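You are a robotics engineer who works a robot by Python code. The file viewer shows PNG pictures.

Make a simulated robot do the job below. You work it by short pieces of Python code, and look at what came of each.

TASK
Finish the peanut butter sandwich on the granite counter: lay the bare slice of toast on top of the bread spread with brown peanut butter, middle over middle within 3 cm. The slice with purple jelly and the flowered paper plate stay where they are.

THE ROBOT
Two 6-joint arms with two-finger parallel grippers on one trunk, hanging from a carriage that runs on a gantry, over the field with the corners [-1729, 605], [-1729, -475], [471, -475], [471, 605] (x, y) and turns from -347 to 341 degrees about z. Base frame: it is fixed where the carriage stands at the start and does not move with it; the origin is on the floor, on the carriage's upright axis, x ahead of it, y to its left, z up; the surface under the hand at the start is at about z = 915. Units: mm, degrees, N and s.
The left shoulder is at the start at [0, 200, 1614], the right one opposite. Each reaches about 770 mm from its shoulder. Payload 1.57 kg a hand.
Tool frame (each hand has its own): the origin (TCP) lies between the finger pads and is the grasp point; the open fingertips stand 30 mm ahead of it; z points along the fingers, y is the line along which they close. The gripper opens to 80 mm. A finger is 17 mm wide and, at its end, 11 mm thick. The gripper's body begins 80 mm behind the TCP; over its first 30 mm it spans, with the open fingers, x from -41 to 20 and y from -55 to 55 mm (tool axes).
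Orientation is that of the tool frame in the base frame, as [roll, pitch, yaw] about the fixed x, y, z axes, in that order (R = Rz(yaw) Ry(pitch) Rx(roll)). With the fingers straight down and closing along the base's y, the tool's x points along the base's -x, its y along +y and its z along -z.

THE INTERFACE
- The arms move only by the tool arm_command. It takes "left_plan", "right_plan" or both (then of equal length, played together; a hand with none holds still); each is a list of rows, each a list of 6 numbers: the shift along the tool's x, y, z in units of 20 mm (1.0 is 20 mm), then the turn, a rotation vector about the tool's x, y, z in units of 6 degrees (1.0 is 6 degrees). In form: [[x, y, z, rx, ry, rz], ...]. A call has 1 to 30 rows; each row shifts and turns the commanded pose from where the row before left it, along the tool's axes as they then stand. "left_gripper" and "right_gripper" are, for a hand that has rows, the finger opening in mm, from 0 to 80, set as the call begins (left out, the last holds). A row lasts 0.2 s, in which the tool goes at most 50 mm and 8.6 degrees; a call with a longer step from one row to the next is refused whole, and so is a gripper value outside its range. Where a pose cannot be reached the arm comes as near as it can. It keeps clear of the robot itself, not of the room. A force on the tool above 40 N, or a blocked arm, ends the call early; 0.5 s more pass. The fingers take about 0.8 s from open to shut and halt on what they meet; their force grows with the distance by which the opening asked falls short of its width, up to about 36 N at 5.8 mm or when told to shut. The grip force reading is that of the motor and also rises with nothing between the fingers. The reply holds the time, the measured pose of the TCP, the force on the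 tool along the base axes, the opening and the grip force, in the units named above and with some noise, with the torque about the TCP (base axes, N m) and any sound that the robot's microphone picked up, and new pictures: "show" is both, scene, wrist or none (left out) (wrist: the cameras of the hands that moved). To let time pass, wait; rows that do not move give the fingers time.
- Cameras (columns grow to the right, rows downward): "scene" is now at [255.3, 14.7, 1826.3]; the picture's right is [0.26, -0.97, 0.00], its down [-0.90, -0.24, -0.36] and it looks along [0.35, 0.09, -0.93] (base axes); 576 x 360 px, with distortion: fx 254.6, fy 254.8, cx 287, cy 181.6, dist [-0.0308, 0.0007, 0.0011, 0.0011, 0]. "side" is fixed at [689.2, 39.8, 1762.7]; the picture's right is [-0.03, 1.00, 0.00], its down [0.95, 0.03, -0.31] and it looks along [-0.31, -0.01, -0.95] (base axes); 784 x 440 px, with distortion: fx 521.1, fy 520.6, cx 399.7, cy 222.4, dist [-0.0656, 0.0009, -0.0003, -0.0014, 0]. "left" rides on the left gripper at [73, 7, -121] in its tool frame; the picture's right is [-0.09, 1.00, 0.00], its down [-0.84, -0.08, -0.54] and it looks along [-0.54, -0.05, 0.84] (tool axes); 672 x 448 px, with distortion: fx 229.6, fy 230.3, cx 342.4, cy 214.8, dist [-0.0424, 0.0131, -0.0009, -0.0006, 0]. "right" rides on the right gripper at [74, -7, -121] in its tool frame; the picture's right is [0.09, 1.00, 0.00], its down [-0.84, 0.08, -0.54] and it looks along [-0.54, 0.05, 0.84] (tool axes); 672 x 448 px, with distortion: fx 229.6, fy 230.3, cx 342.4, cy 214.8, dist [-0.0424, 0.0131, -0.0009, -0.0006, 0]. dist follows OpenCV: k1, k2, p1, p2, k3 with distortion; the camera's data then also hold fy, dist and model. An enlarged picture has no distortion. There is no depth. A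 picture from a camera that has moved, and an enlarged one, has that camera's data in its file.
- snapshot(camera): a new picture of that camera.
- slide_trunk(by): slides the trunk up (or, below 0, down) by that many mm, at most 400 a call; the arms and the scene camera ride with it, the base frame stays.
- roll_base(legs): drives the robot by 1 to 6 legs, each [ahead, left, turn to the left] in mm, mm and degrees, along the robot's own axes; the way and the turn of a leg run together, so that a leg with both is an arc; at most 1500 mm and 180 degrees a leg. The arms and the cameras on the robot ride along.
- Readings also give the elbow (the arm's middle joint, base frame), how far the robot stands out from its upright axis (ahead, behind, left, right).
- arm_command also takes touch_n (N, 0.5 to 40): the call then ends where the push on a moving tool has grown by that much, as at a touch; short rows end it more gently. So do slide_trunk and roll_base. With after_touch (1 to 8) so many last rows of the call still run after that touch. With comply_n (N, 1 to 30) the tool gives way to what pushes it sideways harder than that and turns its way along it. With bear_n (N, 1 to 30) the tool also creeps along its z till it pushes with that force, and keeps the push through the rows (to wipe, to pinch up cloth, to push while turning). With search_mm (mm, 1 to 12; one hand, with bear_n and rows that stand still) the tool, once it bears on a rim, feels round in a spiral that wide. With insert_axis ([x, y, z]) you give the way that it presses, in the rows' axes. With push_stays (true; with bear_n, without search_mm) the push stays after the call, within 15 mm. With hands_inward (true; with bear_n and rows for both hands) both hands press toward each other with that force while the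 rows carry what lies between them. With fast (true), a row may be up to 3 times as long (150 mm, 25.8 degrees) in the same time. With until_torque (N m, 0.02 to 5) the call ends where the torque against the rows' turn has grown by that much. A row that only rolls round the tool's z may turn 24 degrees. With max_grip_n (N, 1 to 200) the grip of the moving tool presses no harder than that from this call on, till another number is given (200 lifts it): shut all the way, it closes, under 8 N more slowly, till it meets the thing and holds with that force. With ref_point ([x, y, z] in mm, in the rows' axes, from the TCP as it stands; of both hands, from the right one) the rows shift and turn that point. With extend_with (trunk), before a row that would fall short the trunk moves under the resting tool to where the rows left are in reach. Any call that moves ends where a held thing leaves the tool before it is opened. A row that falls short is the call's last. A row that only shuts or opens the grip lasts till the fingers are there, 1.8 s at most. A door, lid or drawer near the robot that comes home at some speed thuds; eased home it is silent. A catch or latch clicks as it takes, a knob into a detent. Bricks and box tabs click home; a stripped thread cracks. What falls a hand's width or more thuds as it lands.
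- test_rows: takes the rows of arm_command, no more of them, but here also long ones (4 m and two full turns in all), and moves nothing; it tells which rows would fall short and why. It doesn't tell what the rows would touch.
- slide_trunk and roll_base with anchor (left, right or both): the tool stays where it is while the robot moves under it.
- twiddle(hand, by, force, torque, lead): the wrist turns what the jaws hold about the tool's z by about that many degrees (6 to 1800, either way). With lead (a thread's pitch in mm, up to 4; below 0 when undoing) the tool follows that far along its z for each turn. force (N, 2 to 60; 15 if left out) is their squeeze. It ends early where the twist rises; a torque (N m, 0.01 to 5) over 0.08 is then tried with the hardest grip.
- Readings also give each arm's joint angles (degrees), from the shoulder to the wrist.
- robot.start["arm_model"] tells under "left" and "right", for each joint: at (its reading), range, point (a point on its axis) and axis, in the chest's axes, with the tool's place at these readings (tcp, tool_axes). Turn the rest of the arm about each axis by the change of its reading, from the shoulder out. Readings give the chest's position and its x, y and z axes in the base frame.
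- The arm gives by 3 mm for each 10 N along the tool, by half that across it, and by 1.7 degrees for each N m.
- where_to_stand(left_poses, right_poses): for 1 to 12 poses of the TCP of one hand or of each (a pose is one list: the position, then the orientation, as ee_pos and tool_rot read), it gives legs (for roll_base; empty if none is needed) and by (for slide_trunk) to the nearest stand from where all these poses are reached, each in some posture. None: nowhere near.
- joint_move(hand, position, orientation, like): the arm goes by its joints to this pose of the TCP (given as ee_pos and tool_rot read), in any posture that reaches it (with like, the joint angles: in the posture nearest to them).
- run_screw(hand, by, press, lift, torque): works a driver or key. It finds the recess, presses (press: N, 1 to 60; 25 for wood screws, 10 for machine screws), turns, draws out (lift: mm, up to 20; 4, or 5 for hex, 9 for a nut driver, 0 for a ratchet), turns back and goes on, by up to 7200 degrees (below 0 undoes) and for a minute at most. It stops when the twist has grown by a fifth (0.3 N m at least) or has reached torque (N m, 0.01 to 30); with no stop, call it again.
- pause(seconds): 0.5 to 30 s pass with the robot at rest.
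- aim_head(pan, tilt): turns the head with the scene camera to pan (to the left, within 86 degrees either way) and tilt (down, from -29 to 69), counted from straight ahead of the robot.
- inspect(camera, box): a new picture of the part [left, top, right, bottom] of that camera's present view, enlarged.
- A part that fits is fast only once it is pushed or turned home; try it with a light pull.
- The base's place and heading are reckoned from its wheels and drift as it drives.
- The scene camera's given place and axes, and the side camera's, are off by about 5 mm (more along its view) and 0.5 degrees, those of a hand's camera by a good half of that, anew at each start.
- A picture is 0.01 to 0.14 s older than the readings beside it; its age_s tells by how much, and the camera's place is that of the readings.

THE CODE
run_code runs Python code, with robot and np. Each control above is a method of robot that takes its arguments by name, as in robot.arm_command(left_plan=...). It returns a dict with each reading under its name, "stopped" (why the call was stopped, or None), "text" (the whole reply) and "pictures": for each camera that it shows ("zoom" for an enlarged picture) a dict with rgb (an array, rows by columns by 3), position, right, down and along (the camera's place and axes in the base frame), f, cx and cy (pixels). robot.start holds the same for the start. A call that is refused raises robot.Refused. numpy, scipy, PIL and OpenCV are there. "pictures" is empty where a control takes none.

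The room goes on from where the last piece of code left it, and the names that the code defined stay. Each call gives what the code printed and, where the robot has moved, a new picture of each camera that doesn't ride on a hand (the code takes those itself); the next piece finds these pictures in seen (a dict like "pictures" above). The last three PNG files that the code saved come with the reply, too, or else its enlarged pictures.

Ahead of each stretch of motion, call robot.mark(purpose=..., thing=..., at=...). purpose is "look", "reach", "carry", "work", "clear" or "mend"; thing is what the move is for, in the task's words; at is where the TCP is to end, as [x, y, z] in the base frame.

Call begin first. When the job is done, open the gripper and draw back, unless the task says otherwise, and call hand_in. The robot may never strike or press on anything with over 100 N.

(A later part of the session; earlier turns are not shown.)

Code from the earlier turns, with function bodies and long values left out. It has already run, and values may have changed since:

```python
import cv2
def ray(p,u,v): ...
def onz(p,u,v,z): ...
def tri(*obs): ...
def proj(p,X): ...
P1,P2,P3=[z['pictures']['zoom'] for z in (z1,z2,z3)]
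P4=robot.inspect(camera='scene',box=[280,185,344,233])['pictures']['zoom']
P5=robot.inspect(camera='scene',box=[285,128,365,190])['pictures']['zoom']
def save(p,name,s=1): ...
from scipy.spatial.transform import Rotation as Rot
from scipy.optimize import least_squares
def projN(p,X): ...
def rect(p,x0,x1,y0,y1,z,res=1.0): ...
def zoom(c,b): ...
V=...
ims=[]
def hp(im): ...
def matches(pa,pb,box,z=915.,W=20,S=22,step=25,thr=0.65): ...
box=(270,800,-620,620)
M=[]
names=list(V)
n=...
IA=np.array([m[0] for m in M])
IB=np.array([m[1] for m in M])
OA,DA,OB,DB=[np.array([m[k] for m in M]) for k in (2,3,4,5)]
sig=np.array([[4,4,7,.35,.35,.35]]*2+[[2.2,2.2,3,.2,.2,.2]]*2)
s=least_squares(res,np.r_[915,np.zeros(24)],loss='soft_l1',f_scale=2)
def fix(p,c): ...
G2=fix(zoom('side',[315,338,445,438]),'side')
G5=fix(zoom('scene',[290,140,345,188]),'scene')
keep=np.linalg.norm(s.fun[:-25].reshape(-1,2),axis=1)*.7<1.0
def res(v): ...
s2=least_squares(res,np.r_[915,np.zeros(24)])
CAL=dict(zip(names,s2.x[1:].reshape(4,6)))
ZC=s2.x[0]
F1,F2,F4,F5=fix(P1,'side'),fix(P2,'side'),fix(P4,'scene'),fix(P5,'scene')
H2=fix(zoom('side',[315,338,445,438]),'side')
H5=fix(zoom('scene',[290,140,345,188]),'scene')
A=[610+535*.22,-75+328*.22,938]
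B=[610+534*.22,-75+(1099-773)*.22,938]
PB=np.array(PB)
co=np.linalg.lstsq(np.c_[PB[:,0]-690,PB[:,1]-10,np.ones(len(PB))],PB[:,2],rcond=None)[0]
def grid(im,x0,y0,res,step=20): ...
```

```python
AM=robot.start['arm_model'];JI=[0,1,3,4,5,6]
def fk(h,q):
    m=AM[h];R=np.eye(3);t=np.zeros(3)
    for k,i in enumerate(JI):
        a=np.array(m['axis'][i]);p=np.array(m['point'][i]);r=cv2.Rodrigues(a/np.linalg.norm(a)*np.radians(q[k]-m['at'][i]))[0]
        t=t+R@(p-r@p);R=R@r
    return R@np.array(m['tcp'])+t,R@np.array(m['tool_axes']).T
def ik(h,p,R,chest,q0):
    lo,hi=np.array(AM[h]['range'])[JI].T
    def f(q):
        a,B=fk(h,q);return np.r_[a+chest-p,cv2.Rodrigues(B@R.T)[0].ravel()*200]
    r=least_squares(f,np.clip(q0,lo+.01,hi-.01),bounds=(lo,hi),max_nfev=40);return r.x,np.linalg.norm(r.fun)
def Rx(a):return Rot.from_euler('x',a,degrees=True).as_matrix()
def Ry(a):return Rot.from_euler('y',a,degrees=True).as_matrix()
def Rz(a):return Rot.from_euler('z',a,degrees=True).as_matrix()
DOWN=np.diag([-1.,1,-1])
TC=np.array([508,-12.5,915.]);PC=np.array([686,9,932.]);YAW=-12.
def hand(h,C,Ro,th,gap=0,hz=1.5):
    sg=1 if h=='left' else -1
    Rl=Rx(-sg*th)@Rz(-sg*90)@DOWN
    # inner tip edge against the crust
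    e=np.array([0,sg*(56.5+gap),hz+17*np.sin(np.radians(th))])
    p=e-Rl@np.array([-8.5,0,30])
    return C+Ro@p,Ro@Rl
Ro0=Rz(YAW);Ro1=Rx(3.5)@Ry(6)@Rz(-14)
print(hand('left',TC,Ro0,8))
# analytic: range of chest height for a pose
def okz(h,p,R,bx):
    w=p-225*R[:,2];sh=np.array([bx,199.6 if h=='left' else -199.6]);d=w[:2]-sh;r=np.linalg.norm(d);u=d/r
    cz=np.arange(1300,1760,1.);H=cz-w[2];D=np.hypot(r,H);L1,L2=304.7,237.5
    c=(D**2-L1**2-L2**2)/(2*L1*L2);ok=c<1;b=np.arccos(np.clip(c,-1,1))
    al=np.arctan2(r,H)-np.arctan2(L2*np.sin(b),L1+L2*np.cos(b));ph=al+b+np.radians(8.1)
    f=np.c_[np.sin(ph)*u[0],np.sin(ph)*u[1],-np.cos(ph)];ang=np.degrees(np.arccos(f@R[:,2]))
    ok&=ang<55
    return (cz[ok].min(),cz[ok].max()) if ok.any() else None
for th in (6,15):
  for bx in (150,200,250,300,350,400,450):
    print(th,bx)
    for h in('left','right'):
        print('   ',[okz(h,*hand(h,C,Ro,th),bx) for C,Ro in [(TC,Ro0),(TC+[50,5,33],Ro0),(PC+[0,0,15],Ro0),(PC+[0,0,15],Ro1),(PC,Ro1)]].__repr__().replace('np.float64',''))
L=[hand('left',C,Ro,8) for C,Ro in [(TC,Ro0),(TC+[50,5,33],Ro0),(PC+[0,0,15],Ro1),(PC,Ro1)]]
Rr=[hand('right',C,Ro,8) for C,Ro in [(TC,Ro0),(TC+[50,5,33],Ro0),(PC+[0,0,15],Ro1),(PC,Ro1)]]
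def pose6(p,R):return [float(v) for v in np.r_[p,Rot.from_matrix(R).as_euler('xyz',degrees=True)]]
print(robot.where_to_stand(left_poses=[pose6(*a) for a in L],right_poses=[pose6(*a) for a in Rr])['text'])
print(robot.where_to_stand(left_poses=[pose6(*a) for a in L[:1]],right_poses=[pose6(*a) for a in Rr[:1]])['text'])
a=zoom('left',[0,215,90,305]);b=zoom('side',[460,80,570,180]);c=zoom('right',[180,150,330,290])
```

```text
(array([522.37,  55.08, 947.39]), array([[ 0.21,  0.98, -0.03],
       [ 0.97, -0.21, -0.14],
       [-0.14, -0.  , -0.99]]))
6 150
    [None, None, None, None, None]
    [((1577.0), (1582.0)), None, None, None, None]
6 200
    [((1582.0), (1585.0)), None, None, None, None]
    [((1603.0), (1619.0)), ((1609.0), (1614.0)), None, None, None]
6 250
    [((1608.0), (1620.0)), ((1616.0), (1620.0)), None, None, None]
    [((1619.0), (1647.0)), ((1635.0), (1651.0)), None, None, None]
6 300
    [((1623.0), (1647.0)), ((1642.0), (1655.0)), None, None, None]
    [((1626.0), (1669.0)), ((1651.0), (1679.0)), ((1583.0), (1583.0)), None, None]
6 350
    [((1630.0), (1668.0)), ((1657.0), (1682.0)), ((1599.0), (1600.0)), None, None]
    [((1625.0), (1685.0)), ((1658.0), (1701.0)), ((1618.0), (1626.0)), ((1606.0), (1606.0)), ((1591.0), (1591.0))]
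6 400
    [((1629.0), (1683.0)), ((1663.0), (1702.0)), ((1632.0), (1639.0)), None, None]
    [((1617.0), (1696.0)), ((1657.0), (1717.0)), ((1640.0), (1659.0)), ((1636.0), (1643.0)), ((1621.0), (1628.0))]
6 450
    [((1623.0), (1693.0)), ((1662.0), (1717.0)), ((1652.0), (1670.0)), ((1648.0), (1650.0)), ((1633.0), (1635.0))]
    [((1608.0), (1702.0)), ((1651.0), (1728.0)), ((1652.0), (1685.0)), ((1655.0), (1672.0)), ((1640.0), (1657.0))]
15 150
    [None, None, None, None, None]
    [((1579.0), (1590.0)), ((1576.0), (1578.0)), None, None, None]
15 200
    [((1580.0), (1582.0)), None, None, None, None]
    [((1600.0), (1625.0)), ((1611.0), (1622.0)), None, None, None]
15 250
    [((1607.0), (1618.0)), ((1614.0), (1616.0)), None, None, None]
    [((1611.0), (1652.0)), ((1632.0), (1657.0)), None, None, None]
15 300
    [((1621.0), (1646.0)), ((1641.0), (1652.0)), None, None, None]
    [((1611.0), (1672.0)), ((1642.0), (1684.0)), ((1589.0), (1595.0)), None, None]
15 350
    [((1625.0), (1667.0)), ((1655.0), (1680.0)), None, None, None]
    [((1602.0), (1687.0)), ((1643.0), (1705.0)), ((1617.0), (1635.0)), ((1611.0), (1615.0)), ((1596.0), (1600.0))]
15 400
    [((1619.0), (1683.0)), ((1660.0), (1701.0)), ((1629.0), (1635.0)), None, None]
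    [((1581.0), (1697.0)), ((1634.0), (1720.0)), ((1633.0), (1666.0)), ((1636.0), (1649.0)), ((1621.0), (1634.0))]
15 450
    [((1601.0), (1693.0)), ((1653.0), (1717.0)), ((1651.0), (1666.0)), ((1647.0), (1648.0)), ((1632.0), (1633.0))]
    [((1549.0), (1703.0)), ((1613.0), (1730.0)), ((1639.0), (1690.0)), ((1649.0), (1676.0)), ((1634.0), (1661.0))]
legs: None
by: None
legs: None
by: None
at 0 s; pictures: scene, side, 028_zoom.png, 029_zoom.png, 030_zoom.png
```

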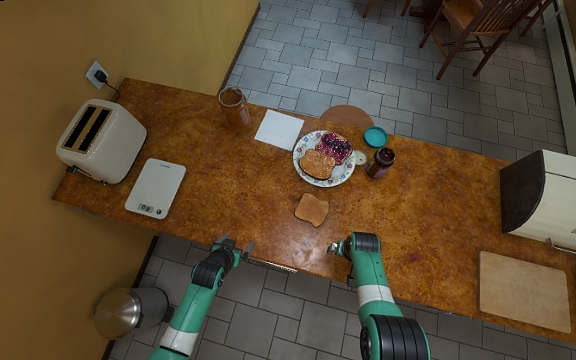

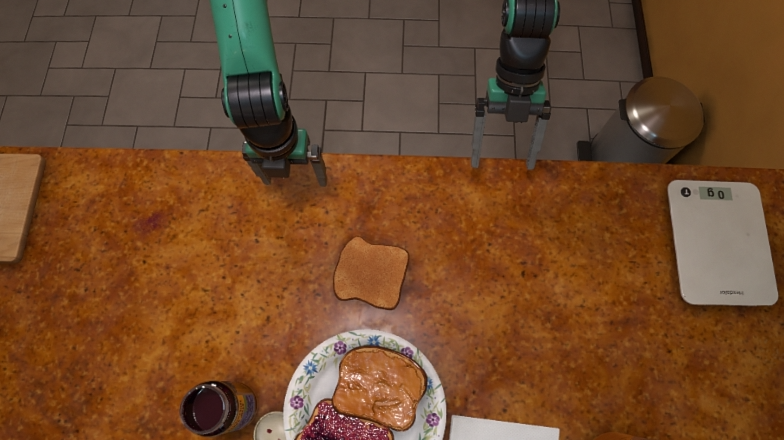

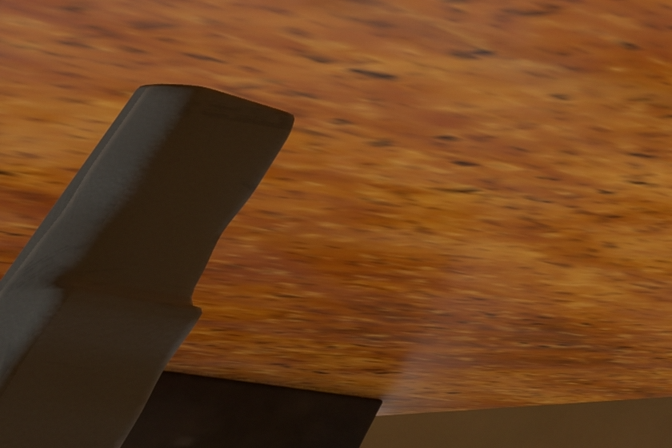

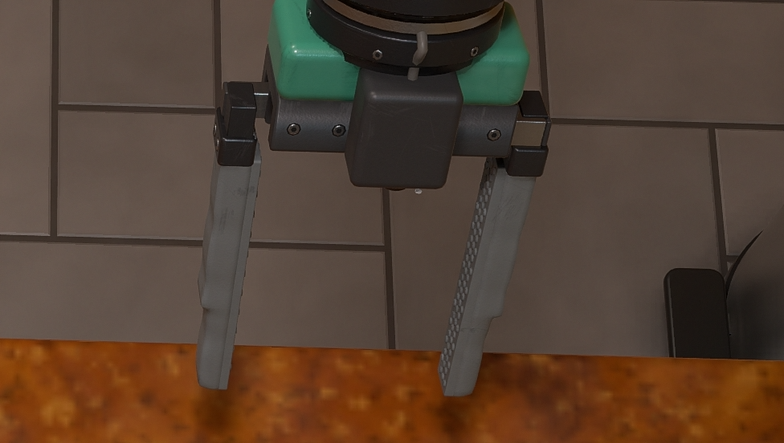

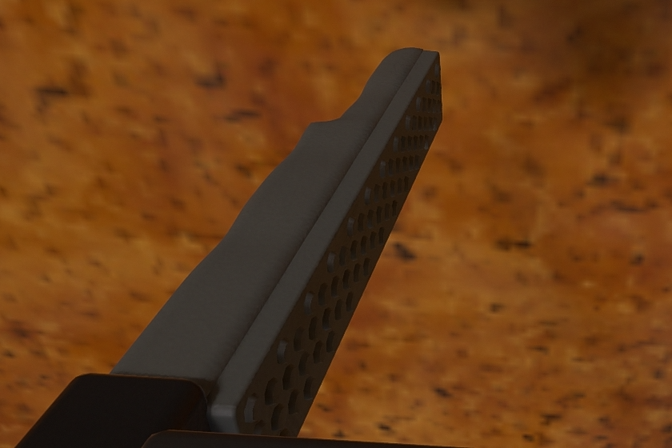

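```python
def wts(L=None,R=None):
    kw={}
    if L: kw['left_poses']=[pose6(*a) for a in L]
    if R: kw['right_poses']=[pose6(*a) for a in R]
    return robot.where_to_stand(**kw)['text'].replace('\n',' ')
print('L',wts(L[:1]));print('R',wts(None,Rr[:1]))
print('L end',wts(L[3:]));print('R end',wts(None,Rr[3:]))
for th in (0,15,30,45):
    print(th,wts([hand('left',TC,Ro0,th)],[hand('right',TC,Ro0,th)]),'|',wts([hand('left',PC,Ro0,th)],[hand('right',PC,Ro0,th)]))
for pit in (10,20,30,45):
  for th in (8,20):
    WP=[(TC,Ro0),(TC+[50,5,33],Ro0),(PC+[0,0,15],Ro1),(PC,Ro1)]
    a=[hand('left',C,Ro@Ry(-pit),th) for C,Ro in WP];b=[hand('right',C,Ro@Ry(-pit),th) for C,Ro in WP]
    print(pit,th,wts(a[:1],b[:1]),'|',wts(a,b))
```

```text
L legs: None by: None
R legs: [[471.3, 150.0, 0.0]] by: -100.0
L end legs: None by: None
R end legs: None by: None
0 legs: None by: None | legs: None by: None
15 legs: None by: None | legs: None by: None
30 legs: [[225.0, 75.0, 0.0]] by: -200.0 | legs: [[375.0, 75.0, 0.0], [0.0, 0.0, -15.0]] by: -200.0
45 legs: [[300.0, 75.0, 0.0]] by: -200.0 | legs: [[450.0, 0.0, 0.0]] by: -200.0
10 8 legs: None by: None | legs: None by: None
10 20 legs: [[150.0, 0.0, 0.0], [0.0, 0.0, -15.0]] by: -200.0 | legs: None by: None
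20 8 legs: [[300.0, -150.0, 0.0]] by: -200.0 | legs: None by: None
20 20 legs: [[150.0, 75.0, 0.0]] by: -200.0 | legs: None by: None
30 8 legs: [[225.0, 0.0, 0.0]] by: -100.0 | legs: [[375.0, -150.0, 0.0], [0.0, 0.0, 30.0]] by: -200.0
30 20 legs: [[150.0, 75.0, 0.0]] by: -200.0 | legs: [[375.0, 0.0, 0.0]] by: -100.0
45 8 legs: [[75.0, 0.0, 0.0]] by: -200.0 | legs: [[150.0, -75.0, 0.0]] by: -400.0
45 20 legs: [[150.0, 0.0, 0.0]] by: -200.0 | legs: [[300.0, -75.0, 0.0]] by: -200.0
at 0 s; pictures: scene, side
```

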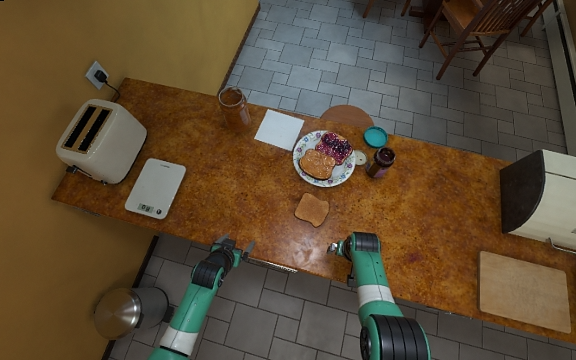

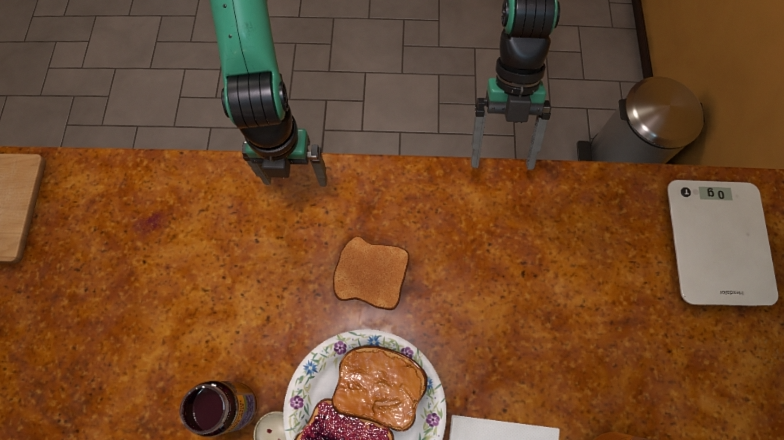

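```python
print(robot.test_rows(right_plan=[[0,0,.25,0,0,0]]*12)['text'])
print(robot.test_rows(right_plan=[[0,0,-.25,0,0,0]]*12)['text'])
print(robot.test_rows(right_plan=[[-.25,0,0,0,0,0]]*20)['text'])
print(robot.test_rows(right_plan=[[.25,0,0,0,0,0]]*20)['text'])
TH,PIT,GAP=5.,3.,34.
def hand(h,C,Ro,gap=0,hz=1.0,half=56.5):
    sg=1 if h=='left' else -1
    Rl=Ry(-PIT)@Rx(-sg*TH)@Rz(-sg*90)@DOWN
    p=np.array([0,sg*(half+gap),0])-Rl@np.array([-8.5,0,30])
    low=min((p+Rl@np.array([a,b,30]))[2] for a in(-8.5,8.5) for b in (-GAP/2-11,GAP/2+11))
    p[2]+=hz-low
    return C+Ro@p,Ro@Rl
Ro0=Rz(-12.3)
q0={'left':[15,20,35,0,-50,-80],'right':[-25,20,35,0,-50,60]}
for bx,by in [(185,-60),(192,-60),(192,-50),(200,-55),(200,-65)]:
    print(bx,by)
    for gap,hz,cz in[(18,20,1615),(0,1,1596)]:
        print('  ',*[ik(h,*hand(h,TC,Ro0,gap,hz),np.array([bx,by,cz]),q0[h]) for h in('left','right')])
```

```text
right hand would fall short: row 1, 2, 3, 4, 5, 6, 7, 8, 9, 10, 11, 12 (row 1: joint 5 at its end (1 is at the shoulder); short by 4.0 mm and 0.0 degrees; no clear posture reaches the last pose from here; with extend_with the robot looks for a place from which the rows are in reach)
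right hand would fall short: row 1, 2, 4, 6, 8, 10, 11, 12 (row 1: joint 5 at its end (1 is at the shoulder); short by 4.0 mm and 0.0 degrees; no clear posture reaches the last pose from here; it does with the tool turned by [0.0, -30.0, 0.0] degrees about the base axes; with extend_with the robot looks for a place from which the rows are in reach)
right hand would fall short: row 1, 2, 3, 4, 5, 6, 7, 9, 10, 11, 12, 13, 15, 16, 17, 18, 19, 20 (row 1: joint 5 at its end (1 is at the shoulder); short by 4.0 mm and 0.0 degrees; no clear posture reaches the last pose from here; with extend_with the robot looks for a place from which the rows are in reach)
right hand would fall short: row 1, 2, 4, 6, 7, 8, 9, 10, 11, 12, 13, 14, 16, 18, 19, 20 (row 1: joint 5 at its end (1 is at the shoulder); short by 4.0 mm and 0.0 degrees; no clear posture reaches the last pose from here; it does with the tool turned by [30.0, 0.0, 0.0] degrees about the base axes; with extend_with the robot looks for a place from which the rows are in reach)
185 -60
   (array([ -7.96,  28.45,  22.65,   6.95, -48.7 , -98.95]), np.float64(7.512920180941538e-12)) (array([-27.09,  21.78,  35.5 ,   2.5 , -51.81, -52.2 ]), np.float64(0.007173431630458555))
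   (array([-11.03,  27.73,  24.13,   6.7 , -49.17, -95.66]), np.float64(4.2537719614005497e-13)) (array([-29.47,  27.8 ,  23.97,   2.4 , -46.22, -49.94]), np.float64(2.0495186137532011e-13))
192 -60
   (array([ -8.13,  24.18,  31.08,   6.54, -52.82, -98.14]), np.float64(1.4210854715202004e-14)) (array([-27.66,  19.49,  39.51,   2.38, -53.51, -51.49]), np.float64(0.008262680235238242))
   (array([-11.27,  23.8 ,  31.8 ,   6.34, -52.86, -94.87]), np.float64(2.5776155819154743e-13)) (array([-30.07,  24.21,  31.01,   2.2 , -49.65, -49.11]), np.float64(2.7847474288855413e-13))
192 -50
   (array([ -9.85,  24.96,  29.6 ,   6.51, -51.96, -96.48]), np.float64(3.3659032630814097e-13)) (array([-26.04,  18.  ,  42.05,   2.53, -54.61, -53.16]), np.float64(0.0011364454535027482))
   (array([-12.97,  24.82,  29.88,   6.32, -51.81, -93.24]), np.float64(0.001973209404609785)) (array([-28.54,  22.07,  34.96,   2.33, -51.52, -50.66]), np.float64(0.006312139780231101))
200 -55
   (array([ -9.21,  21.32,  36.24,   6.3 , -55.  , -96.72]), np.float64(0.32776055764110085)) (array([-27.53,  16.75,  43.81,   2.35, -55.  , -51.55]), np.float64(1.0594746479191195))
   (array([-12.42,  21.03,  36.83,   6.1 , -55.  , -93.38]), np.float64(0.08069196601192102)) (array([-30.01,  20.34,  38.04,   2.11, -52.81, -49.02]), np.float64(0.0005278405219613076))
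200 -65
   (array([ -7.44,  21.21,  36.17,   6.41, -55.  , -98.56]), np.float64(1.252832512087972)) (array([-29.16,  17.95,  42.12,   2.17, -54.53, -49.85]), np.float64(0.00014362976193215633))
   (array([-10.66,  20.81,  36.88,   6.22, -55.  , -95.22]), np.float64(1.2491077023877588)) (array([-31.54,  22.31,  34.53,   1.97, -51.23, -47.45]), np.float64(0.003929217861612736))
at 0 s; pictures: scene, side
```

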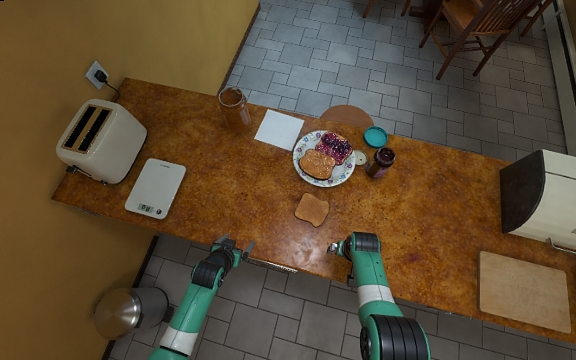

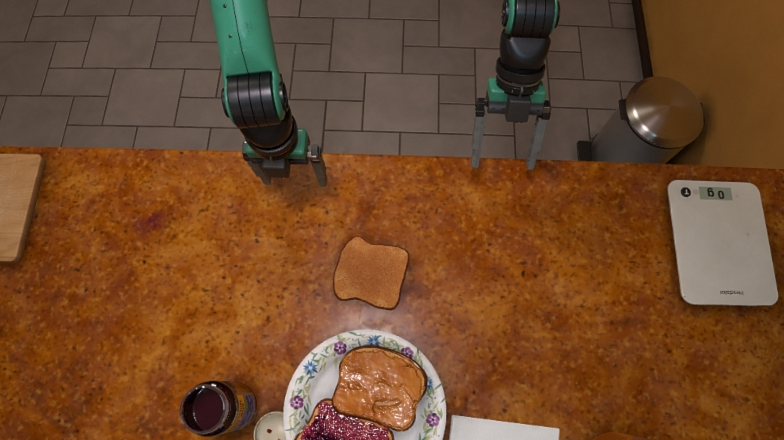

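```python
def cur(st,h):return np.array(st[h+'_ee_pos'],float),Rot.from_euler('xyz',st[h+'_tool_rot'],degrees=True).as_matrix()
def mkrows(start,poses):
    p,R=start;out=[]
    for a,B in poses:
        out.append([float(v) for v in np.r_[R.T@(a-p)/20,Rot.from_matrix(R.T@B).as_rotvec(degrees=True)/6]]);p,R=a,B
    return out
def jpath(st,h,tgt,n,chest=None):
    chest=np.array(st['chest position']) if chest is None else chest
    qa=np.array(st[h+'_joint angles'])[JI];qb,e=ik(h,*tgt,chest,q0[h]);out=[]
    for t in np.arange(1,n+1)/n:
        u=.5*t+.5*(3*t*t-2*t**3);q=qa+(qb-qa)*u
        a,B=fk(h,q);out.append((a+chest,B))
    out[-1]=tgt
    return out,qb,e
HH=('left','right');st=robot.start
for B in ([187,-57,0],[180,-57,0]):
  B=np.array(B,float)
  base={}
  for h in HH:
    base[h],qb,e=jpath(st,h,hand(h,TC-B,Ro0,16,23),15);print(h,qb,e)
  for name,ex in [('squeeze',[([0,0,0],-3,23)]),('down',[([0,0,0],0,23-k) for k in range(0,15)]),('up',[([0,0,0],0,23+k) for k in range(0,15)])]:
    pl={h+'_plan':mkrows(cur(st,h),base[h]+[hand(h,TC-B+d,Ro0,g,z) for d,g,z in ex]) for h in HH}
    print(name,robot.test_rows(**pl)['text'])
  for z in (12,16,20,24,28,32,36): print(z,*[np.round(np.r_[ik(h,*hand(h,TC-B,Ro0,0,z),np.array(st['chest position']),q0[h])],1) for h in HH])
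```

```text
left [ -8.79  25.29  30.01   6.5  -52.78 -97.46] 5.859285502108464e-14
right [-27.12  20.16  39.32   2.43 -54.01 -52.04] 0.0003568072283470459
squeeze every row is in reach
down left hand would fall short: row 27, 28, 29, 30 (row 27: the arm is stretched; short by 3.0 mm and 0.0 degrees; no clear posture reaches the last pose from here; with extend_with the robot looks for a place from which the rows are in reach)
right hand would fall short: row 30 (row 30: the arm is stretched; short by 4.0 mm and 0.0 degrees; no clear posture reaches the last pose from here; with extend_with the robot looks for a place from which the rows are in reach)
up left hand would fall short: row 23, 24, 25, 26, 27, 28, 29, 30 (row 23: joint 5 at its end (1 is at the shoulder); short by 3.0 mm and 0.0 degrees; no clear posture reaches the last pose from here; it does with the tool turned by [-3.0, -15.0, 1.0] degrees about the base axes; with extend_with the robot looks for a place from which the rows are in reach)
right hand would fall short: row 25, 26, 27, 28, 29, 30 (row 25: joint 5 at its end (1 is at the shoulder); short by 3.0 mm and 0.0 degrees; no clear posture reaches the last pose from here; it does with the tool turned by [8.0, -13.0, 0.0] degrees about the base axes; with extend_with the robot looks for a place from which the rows are in reach)
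12 [-11.6  31.2  14.4   7.4 -42.5 -96.1   2.8] [-29.3  31.1  14.4   2.7 -39.7 -50.6   2.1]
16 [-11.5  31.6  14.4   7.4 -43.3 -96.1   0.1] [-29.3  28.9  20.3   2.5 -43.7 -50.3   0. ]
20 [-11.5  26.6  26.5   6.6 -50.3 -95.    0. ] [-29.3  25.7  28.2   2.4 -48.3 -50.1   0. ]
24 [-11.5  24.6  31.7   6.3 -53.5 -94.5   0. ] [-29.3  23.9  33.    2.3 -51.3 -49.9   0. ]
28 [-11.5  23.9  33.8   6.2 -55.  -94.3   1.5] [-29.3  22.5  36.7   2.2 -53.7 -49.8   0. ]
32 [-11.5  24.5  33.1   6.2 -55.  -94.4   4.9] [-29.3  21.9  38.7   2.1 -55.  -49.7   1.4]
36 [-11.5  25.2  32.1   6.3 -55.  -94.4   8.3] [-29.3  22.2  38.4   2.2 -55.  -49.7   4.9]
left [ -8.61  30.25  19.96   7.01 -47.76 -98.42] 3.090656714865012e-13
right [-26.56  22.5   35.18   2.55 -52.23 -52.74] 0.008060062608831827
squeeze every row is in reach
down left hand would fall short: row 22, 23, 24, 25, 26, 27, 28, 29, 30 (row 22: the arm is stretched; short by 4.0 mm and 0.0 degrees; no clear posture reaches the last pose from here; with extend_with the robot looks for a place from which the rows are in reach)
right hand would fall short: row 26, 27, 28, 29, 30 (row 26: the arm is stretched; short by 4.0 mm and 0.0 degrees; no clear posture reaches the last pose from here; with extend_with the robot looks for a place from which the rows are in reach)
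up left hand would fall short: row 28, 29, 30 (row 28: joint 5 at its end (1 is at the shoulder); short by 4.0 mm and 0.0 degrees; no clear posture reaches the last pose from here; it does with the tool turned by [-7.0, -29.0, 3.0] degrees about the base axes; with extend_with the robot looks for a place from which the rows are in reach)
right hand would fall short: row 29, 30 (row 29: joint 5 at its end (1 is at the shoulder); short by 3.0 mm and 0.0 degrees; no clear posture reaches the last pose from here; it does with the tool turned by [16.0, -25.0, -1.0] degrees about the base axes; with extend_with the robot looks for a place from which the rows are in reach)
12 [-11.4  31.6  14.4   7.3 -42.3 -96.3   6.4] [-28.7  31.5  14.4   2.8 -39.6 -51.2   5.3]
16 [-11.4  32.   14.4   7.3 -43.1 -96.2   3.7] [-28.7  31.9  14.4   2.8 -40.3 -51.2   2.6]
20 [-11.3  32.4  14.4   7.3 -43.9 -96.2   1.1] [-28.7  31.4  16.3   2.7 -42.2 -51.1   0. ]
24 [-11.3  28.6  23.8   6.6 -49.7 -95.3   0. ] [-28.7  27.   26.9   2.4 -48.4 -50.7   0. ]
28 [-11.3  26.2  30.    6.3 -53.4 -94.8   0. ] [-28.7  25.1  32.    2.3 -51.6 -50.5   0. ]
32 [-11.3  25.4  32.2   6.2 -55.  -94.6   1.4] [-28.7  23.6  35.9   2.2 -54.  -50.4   0. ]
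36 [-11.3  26.1  31.3   6.2 -55.  -94.6   4.7] [-28.7  23.3  37.2   2.2 -55.  -50.3   2. ]
at 0 s; pictures: scene, side
```

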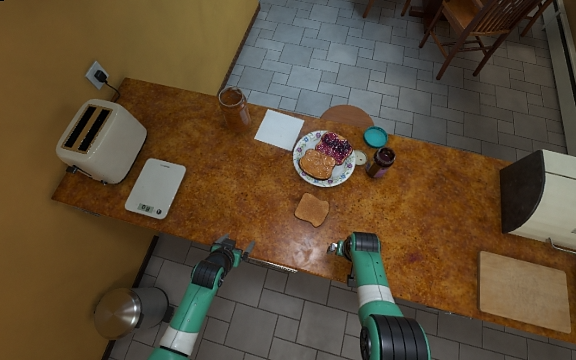

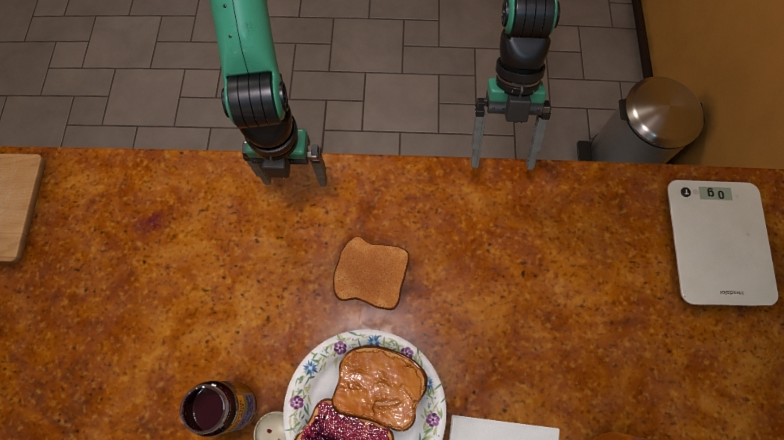

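```python
TH,PIT,GAP=4.,5.,28.
def f(b):return [ik(h,*hand(h,TC,Ro0,0,22),np.array([b[0],b[1],1615.]),q0[h])[0][2]-32 for h in HH]
b=least_squares(f,[180.,-50],diff_step=1e-2).x;print(b)
for gap in (0,14):print([ik(h,*hand(h,TC,Ro0,gap,22),np.array([b[0],b[1],1615.]),q0[h]) for h in HH])
assert abs(b[0]-180)<15 and abs(b[1]+50)<25
robot.mark(purpose='reach',thing='bare slice of toast',at=[float(v) for v in hand('right',TC,Ro0)[0]])
st=robot.roll_base(legs=[[float(b[0]),float(b[1]),0]]);print(st['text'])
```

```text
[181.66 -52.89]
[(array([-12.86,  24.09,  32.  ,   5.07, -51.17, -92.62]), np.float64(1.4210854715202004e-13)), (array([-29.71,  24.08,  32.  ,  -0.48, -49.69, -47.88]), np.float64(2.1316282072803006e-13))]
[(array([-10.44,  24.17,  31.86,   5.33, -51.29, -95.2 ]), np.float64(1.4210854715202004e-13)), (array([-27.85,  20.4 ,  38.65,  -0.2 , -52.65, -49.91]), np.float64(1.6633378991627446e-13))]
time: 1.7
left_ee_pos: [496.3, 149.0, 999.4]
left_tool_rot: [-179.9, 28.6, -179.8]
left_wrist_force: [0.3, 1.2, 0.6]
left_ft_torque: [0.01, 0.02, -0.02]
left_finger_gap: 80.3
left_gripper_force: 0.1
left_joint angles: [0.0, -5.6, 0.0, 75.4, 0.0, -41.2, 0.0]
left_elbow: [183.0, 148.3, 1308.2]
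right_ee_pos: [550.2, -189.0, 1000.1]
right_tool_rot: [-180.0, -0.1, -179.7]
right_wrist_force: [0.8, -0.2, 0.0]
right_ft_torque: [0.02, 0.04, 0.01]
right_finger_gap: 80.0
right_gripper_force: 0.0
right_joint angles: [-9.1, 35.5, 0.0, 19.5, 0.0, -55.0, 9.1]
right_elbow: [379.4, -220.4, 1385.3]
trunk travel left (down, up): [-614.0, 22.0]
robot x, y, heading: [175.1, -53.3, 0.2]
stands out: [415.0, 94.0, 263.0, 272.0]
chest position: [177.8, -51.5, 1615.0]
chest axes: [[1.0, 0.004, 0.0], [-0.004, 1.0, 0.0], [0.0, 0.0, 1.0]]
head pan, tilt: [14.9, 68.8]
at 2 s; pictures: scene, side
```

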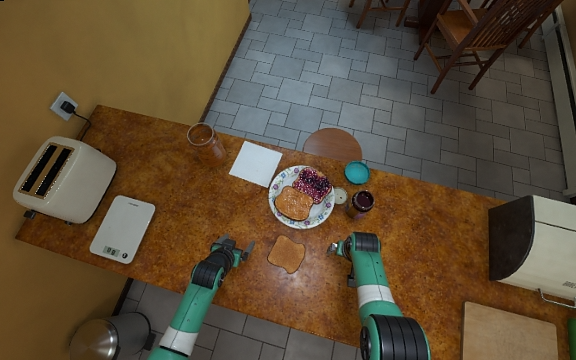

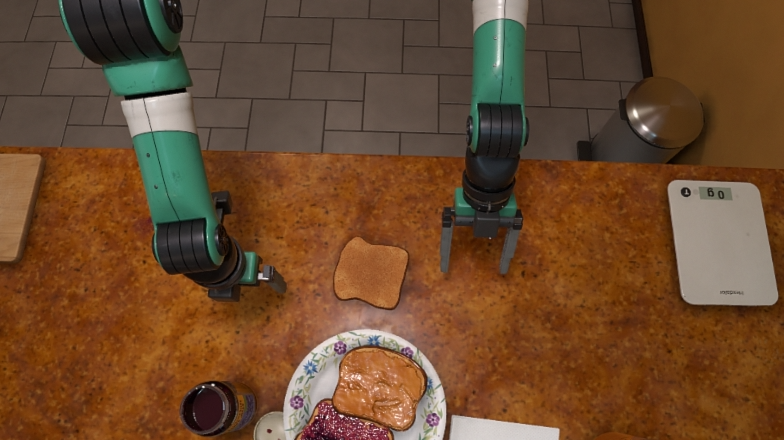

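```python
def tips(p,R,g):return np.array([p+R@np.array([a,b,30]) for a in(-8.5,8.5) for b in (-g/2-11,g/2+11)])
pl={}
for h in HH:
    path,qb,e=jpath(st,h,hand(h,TC,Ro0,14,24),14);print(h,qb,e)
    low=[tips(*a,80 if i<5 else GAP)[:,2].min() for i,a in enumerate(path)];print(np.array(low));print(np.array([a[0] for a in path]).T)
    assert min(low)>935
    pl[h+'_plan']=mkrows(cur(st,h),path);print(max(np.linalg.norm(r[3:])*6 for r in pl[h+'_plan']))
n=14
while max(np.linalg.norm(r[3:])*6 for v in pl.values() for r in v)>8.4:
    n+=1;pl={h+'_plan':mkrows(cur(st,h),jpath(st,h,hand(h,TC,Ro0,14,24),n)[0]) for h in HH}
t=robot.test_rows(**pl)['text'];print(n,t)
assert 'every row' in t
robot.mark(purpose='reach',thing='bare slice of toast',at=[float(v) for v in hand('right',TC,Ro0,14,24)[0]])
st=robot.arm_command(**pl,left_gripper=GAP,right_gripper=GAP,show='wrist');print(st['text'])
for h in HH:print(np.array(pose6(*hand(h,TC,Ro0,14,24))))
save(np.hstack([st['pictures'][h]['rgb'] for h in HH]),'a.png')
```

```text
left [-10.55  25.24  30.48   5.35 -50.97 -95.11] 1.6633378991627446e-13
[964.21 957.57 950.51 943.68 937.66 937.43 934.29 932.43 931.82 932.28
 933.56 935.33 937.26 939.  ]
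[[500.58 503.42 506.6  509.91 513.13 516.08 518.62 520.65 522.11 523.01
  523.4  523.4  523.14 522.77]
 [144.88 140.7  135.61 129.74 123.23 116.26 109.   101.66  94.43  87.53
   81.16  75.54  70.84  67.26]
 [996.23 991.46 986.31 981.19 976.5  972.53 969.49 967.49 966.54 966.54
  967.32 968.62 970.14 971.58]]
Traceback (most recent call last):
  File "code12", line 6, in <module>
    assert min(low)>935
           ^^^^^^^^^^^^
AssertionError
at 2 s; pictures: none, as the robot has not moved
```

```python
def reachpath(st,h,tgt,n):
    chest=np.array(st['chest position']);path,qb,e=jpath(st,h,tgt,n);out=[];q=np.array(st[h+'_joint angles'])[JI];z0=cur(st,h)[0][2]
    for i,(p,R) in enumerate(path):
        t=(i+1)/n;u=.5*t+.5*(3*t*t-2*t**3);p=p.copy();p[2]=max(p[2],z0+(tgt[0][2]-z0)*u)
        q,e=ik(h,p,R,chest,q);a,B=fk(h,q);out.append((a+chest,B))
    out[-1]=tgt
    return out
pl={};ok=True
for h in HH:
    path=reachpath(st,h,hand(h,TC,Ro0,14,24),17)
    low=[tips(*a,80 if i<5 else GAP)[:,2].min() for i,a in enumerate(path)];print(np.array(low));ok&=min(low)>935
    pl[h+'_plan']=mkrows(cur(st,h),path);m=max(np.linalg.norm(r[3:])*6 for r in pl[h+'_plan']);print(m);ok&=m<8.5
t=robot.test_rows(**pl)['text'];print(t)
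assert ok and 'every row' in t
robot.mark(purpose='reach',thing='bare slice of toast',at=[float(v) for v in hand('right',TC,Ro0,14,24)[0]])
st=robot.arm_command(**pl,left_gripper=GAP,right_gripper=GAP,show='wrist');print(st['text'])
for h in HH:print(np.array(pose6(*hand(h,TC,Ro0,14,24))))
save(np.hstack([st['pictures'][h]['rgb'] for h in HH]),'a.png')
```

```text
[966.74 964.02 961.   957.85 954.72 955.83 953.51 951.32 949.3  947.45
 945.77 944.26 942.9  941.68 940.62 939.71 939.  ]
7.649363842652187
[969.19 967.71 966.06 964.14 962.02 959.92 957.68 955.45 953.27 951.22
 949.21 947.04 945.01 943.14 941.49 940.1  939.  ]
5.742040495949401
every row is in reach
time: 5.5
left_ee_pos: [525.2, 67.0, 972.4]
left_tool_rot: [174.9, 3.8, 77.4]
left_wrist_force: [0.4, 0.6, 0.3]
left_ft_torque: [0.01, 0.02, 0.0]
left_finger_gap: 28.6
left_gripper_force: 0.1
left_joint angles: [-10.9, 25.6, 0.0, 30.0, 5.1, -50.8, -94.9]
left_elbow: [339.2, 116.8, 1355.5]
right_ee_pos: [490.4, -92.7, 972.1]
right_tool_rot: [-174.9, 4.1, -102.1]
right_wrist_force: [0.7, 0.8, 0.1]
right_ft_torque: [-0.01, 0.01, 0.0]
right_finger_gap: 28.1
right_gripper_force: 0.1
right_joint angles: [-26.8, 20.5, 0.0, 39.3, -0.1, -53.3, -50.6]
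right_elbow: [301.0, -186.1, 1340.4]
left joints allow a turn about the tool's z of: [70.0, -260.0]
right joints allow a turn about the tool's z of: [220.0, -120.0]
trunk travel left (down, up): [-614.0, 22.0]
robot x, y, heading: [178.1, -46.6, 0.3]
stands out: [385.0, 94.0, 273.0, 284.0]
chest position: [178.3, -50.7, 1615.0]
chest axes: [[1.0, 0.004, 0.0001], [-0.004, 1.0, 0.0], [-0.0001, 0.0, 1.0]]
head pan, tilt: [14.9, 68.8]
[522.77  67.26 971.58 174.99   3.98  77.35]
[ 488.23  -91.17  971.58 -174.99    3.98 -101.95]
at 5 s; pictures: scene, side, a.png
```

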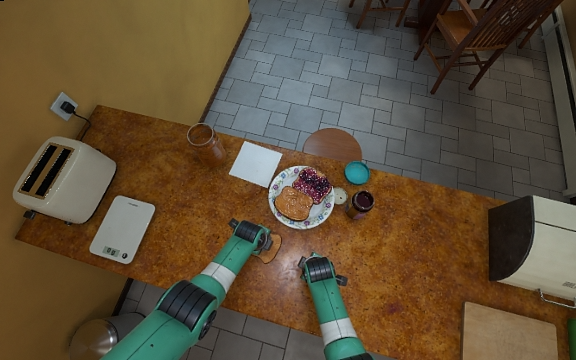

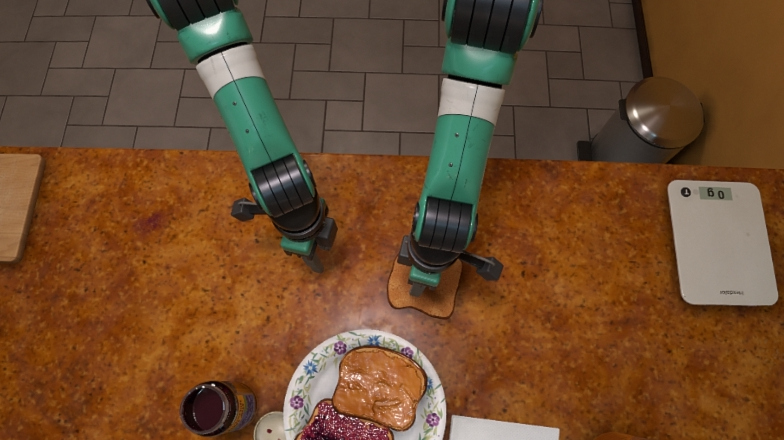

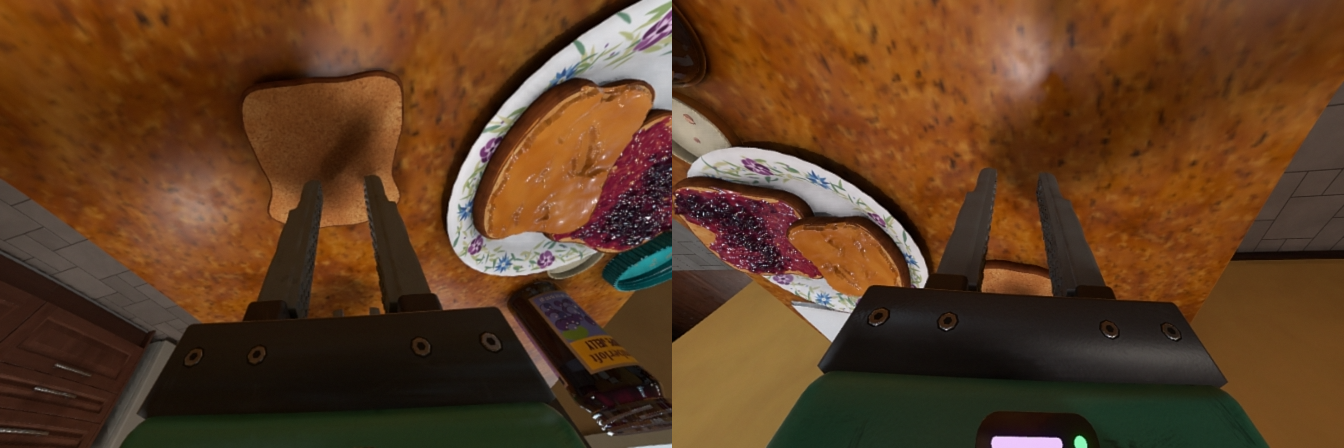

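```python
print(seen['side'].keys())
A1=zoom('side',[370,235,480,330]);A2=zoom('left',[210,50,440,250]);A3=zoom('right',[260,150,420,300]);A4=zoom('scene',[225,205,305,275])
N1=fix(A1,'side')
save(np.hstack([grid(rect(N1,430,610,-20,160,ZC+9.4,.25),430,-20,.25),grid(rect(A2,430,610,-20,160,ZC+9.4,.25),430,-20,.25)]),'a.png')
save(np.hstack([A2['rgb'],A3['rgb']]),'b.png');save(A1,'c.png')
r=robot.snapshot(camera='side');print(r['text']);print(r.keys())
```

```text
dict_keys(['position', 'right', 'down', 'along', 'f', 'cx', 'cy', 'fy', 'dist', 'model', 'age_s', 'rgb'])
taken
dict_keys(['stopped', 'text', 'taken', 'pictures'])
at 5 s; pictures: a.png, b.png, c.png
```

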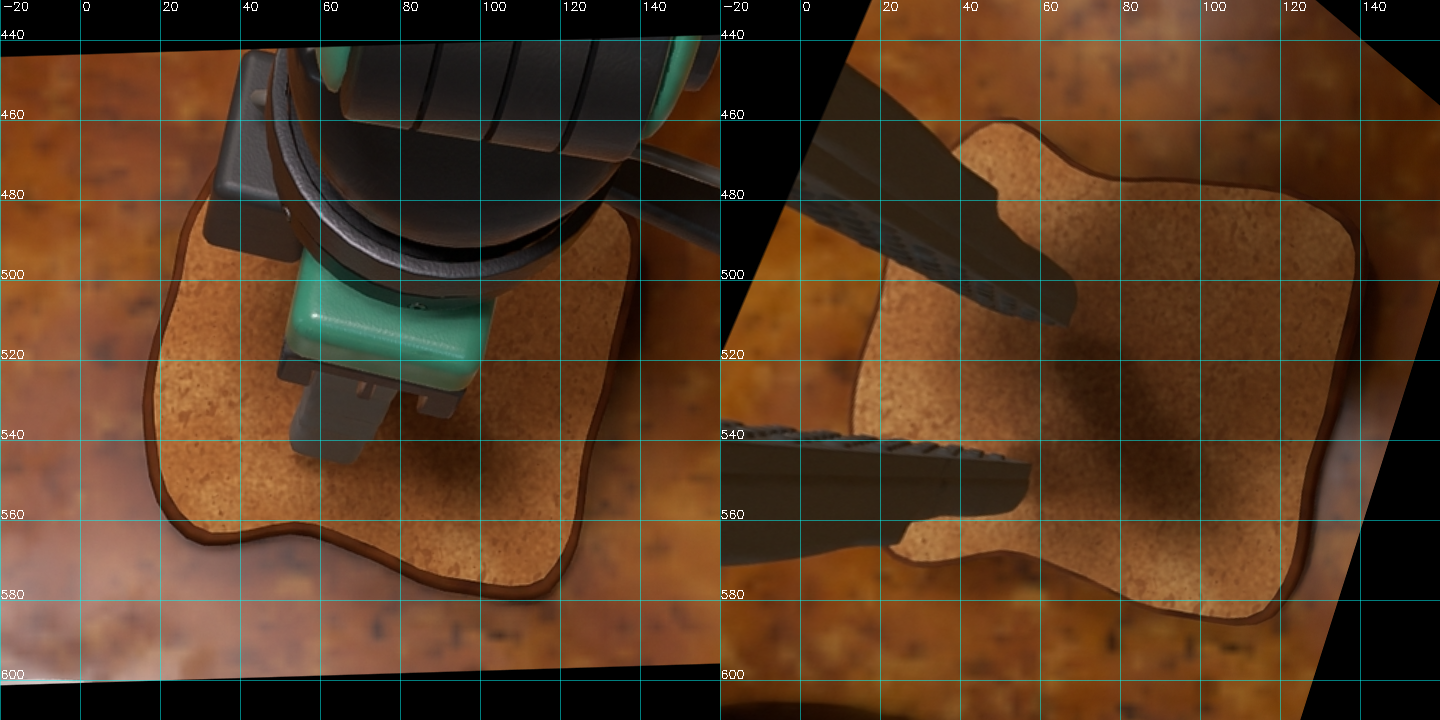

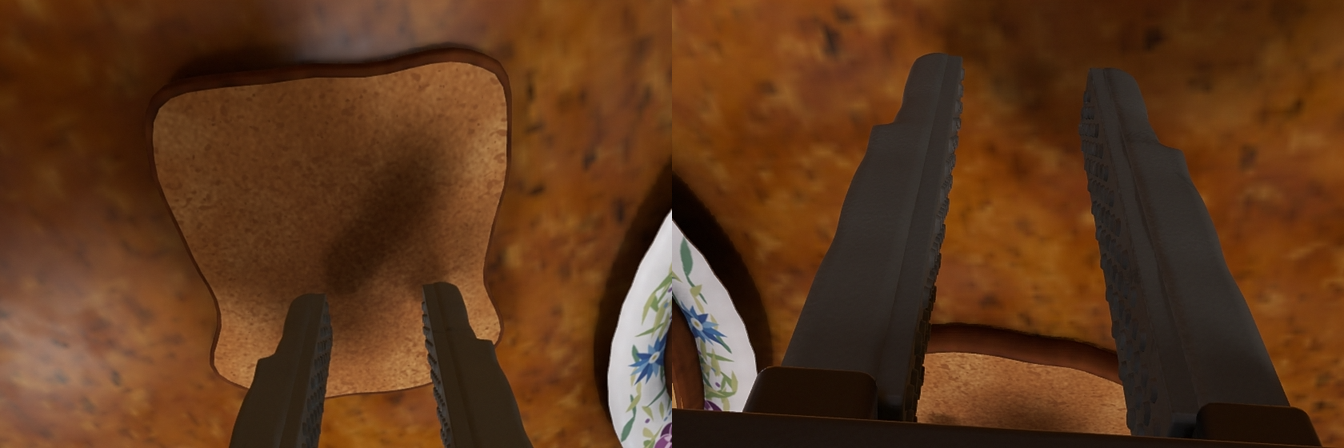

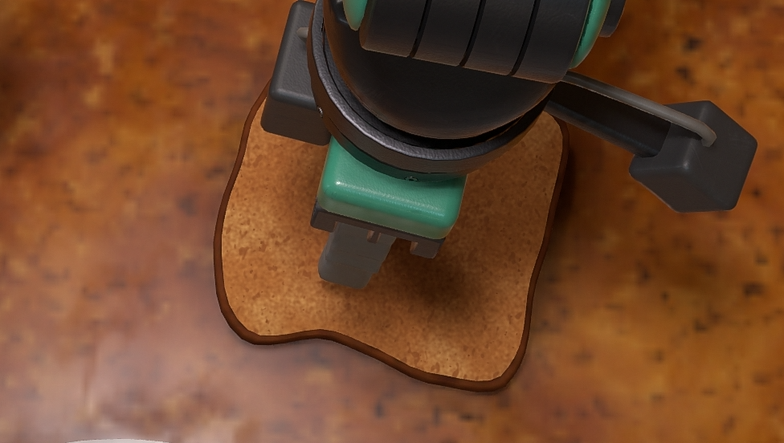

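```python
def camtool(p,s_,h):
    a,R=cur(s_,h);q=dict(p);q['position']=R.T@(p['position']-a)
    for k in('right','down','along'):q[k]=R.T@p[k]
    return q
TZ={h:zoom(h,[286,150,398,225]) for h in HH}
rows=[]
for h in HH:
    a=camtool(V[h][0],robot.start,h);b_=camtool(TZ[h],st,h)
    print(h,a['position'],b_['position'],a['along']*100,b_['along']*100,a['right']*100,b_['right']*100)
CT={}
for h in HH:
    a=camtool(V[h][0],robot.start,h);b_=camtool(TZ[h],st,h)
    CT[h]={k:(a[k]+b_[k])/2 for k in('position','right','down','along')}
    for p in (V[h][0],TZ[h]):
        q=dict(p,**CT[h]);zs=np.arange(40,15,-.1);ys=np.arange(-60,60,.1);Z,Y=np.meshgrid(zs,ys,indexing='ij')
        uv=projN(q,np.stack([np.full_like(Z,8.5),Y,Z],-1)).astype(np.float32)
        im=cv2.remap(p['rgb'],uv[...,0],uv[...,1],cv2.INTER_CUBIC);im=np.clip(im*1.7,0,255).astype(np.uint8)
        im[100]=[0,255,255];im[:,::100]=im[:,::100]//2+np.uint8([0,127,127]);im[0]=255;rows.append(im)
save(np.vstack(rows),'a.png')
```

```text
left [  71.74    6.7  -119.52] [  73.25    7.78 -121.91] [-54.03  -4.87  84.  ] [-54.05  -5.06  83.99] [-9.2  99.57 -0.14] [-9.28 99.56  0.02]
right [  73.5    -7.59 -120.41] [  72.24   -6.19 -119.9 ] [-54.03   4.82  84.01] [-53.96   4.8   84.05] [ 9.11 99.59  0.13] [ 9.14 99.59  0.17]
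at 5 s; pictures: a.png
```

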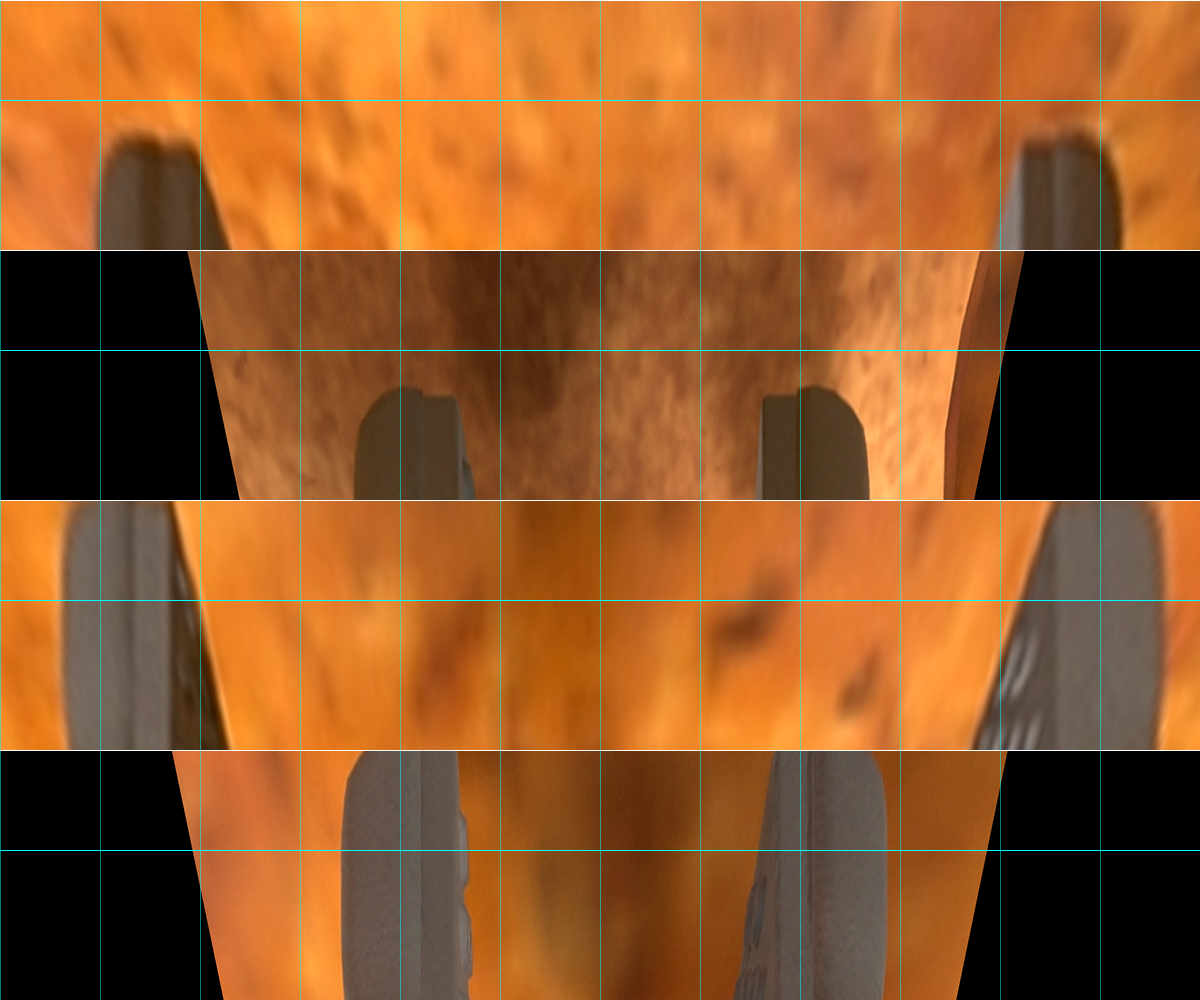

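```python
rows=[]
c0=c['pictures']['zoom'] if isinstance(c,dict) and 'pictures' in c else c
for h in HH:
    for p in (V[h][0],TZ[h]):
        q=dict(p,**CT[h]);zs=np.arange(45,20,-.1);ys=np.arange(-60,60,.1);Z,Y=np.meshgrid(zs,ys,indexing='ij')
        uv=projN(q,np.stack([np.full_like(Z,8.5),Y,Z],-1)).astype(np.float32)
        im=cv2.remap(p['rgb'],uv[...,0],uv[...,1],cv2.INTER_CUBIC);im=np.clip(im*1.7,0,255).astype(np.uint8)
        im[0]=255;rows.append(im)
save(np.vstack(rows),'a.png')
MAP=[fix(p,'side') for p in V['side'][:2]]
def moved(p,v):
    q=dict(p);R=Rot.from_rotvec(v[3:],degrees=True).as_matrix();q['position']=p['position']+v[:3]
    for k in('right','down','along'):q[k]=R@p[k]
    return q
def register(p,box=(290,760,-330,330),thr=.7):
    q=p
    for it in range(2):
        mm=[m for a in MAP for m in matches(a,q,box,z=ZC,W=14,S=16 if it==0 else 5,step=12,thr=thr)]
        X=np.array([m[0] for m in mm]);uv=projN(q,np.array([m[1] for m in mm]))
        r=least_squares(lambda v:(projN(moved(p,v),X)-uv).ravel(),np.zeros(6),loss='cauchy',f_scale=.5);q=moved(p,r.x)
    print(' n',len(mm),'med',np.median(abs(r.fun)).round(2),'corr',r.x)
    return q
W={h:register(zoom(h,[0,0,672,448])) for h in HH}
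W0={h:register(V[h][0]) for h in HH}
for h in HH: print(h,W[h]['position'],W0[h]['position'])
for h in HH:
    print(np.array([robot.snapshot(camera=h)['pictures'][h]['position'] for i in range(4)]))
```

```text
n 336 med 0.08 corr [-6.39 -2.16 -5.22 -0.05 -0.35  0.09]
 n 418 med 0.07 corr [-1.22  5.68  0.47  0.08  0.02 -0.19]
 n 1090 med 0.05 corr [-0.46 -0.77 -3.04  0.11 -0.16  0.01]
 n 736 med 0.06 corr [ 2.34  0.81 -0.02 -0.01  0.04 -0.  ]
left [ 533.51  144.74 1084.18] [ 200.04  205.33 1067.76]
right [ 467.88 -164.92 1087.07] [ 301.44 -146.59 1119.98]
[[ 539.9  146.9 1089.4]
 [ 539.9  146.9 1089.4]
 [ 539.9  146.9 1089.4]
 [ 539.9  146.9 1089.4]]
[[ 469.1 -170.6 1086.6]
 [ 469.1 -170.6 1086.6]
 [ 469.1 -170.6 1086.6]
 [ 469.1 -170.6 1086.6]]
at 5 s; pictures: a.png
```

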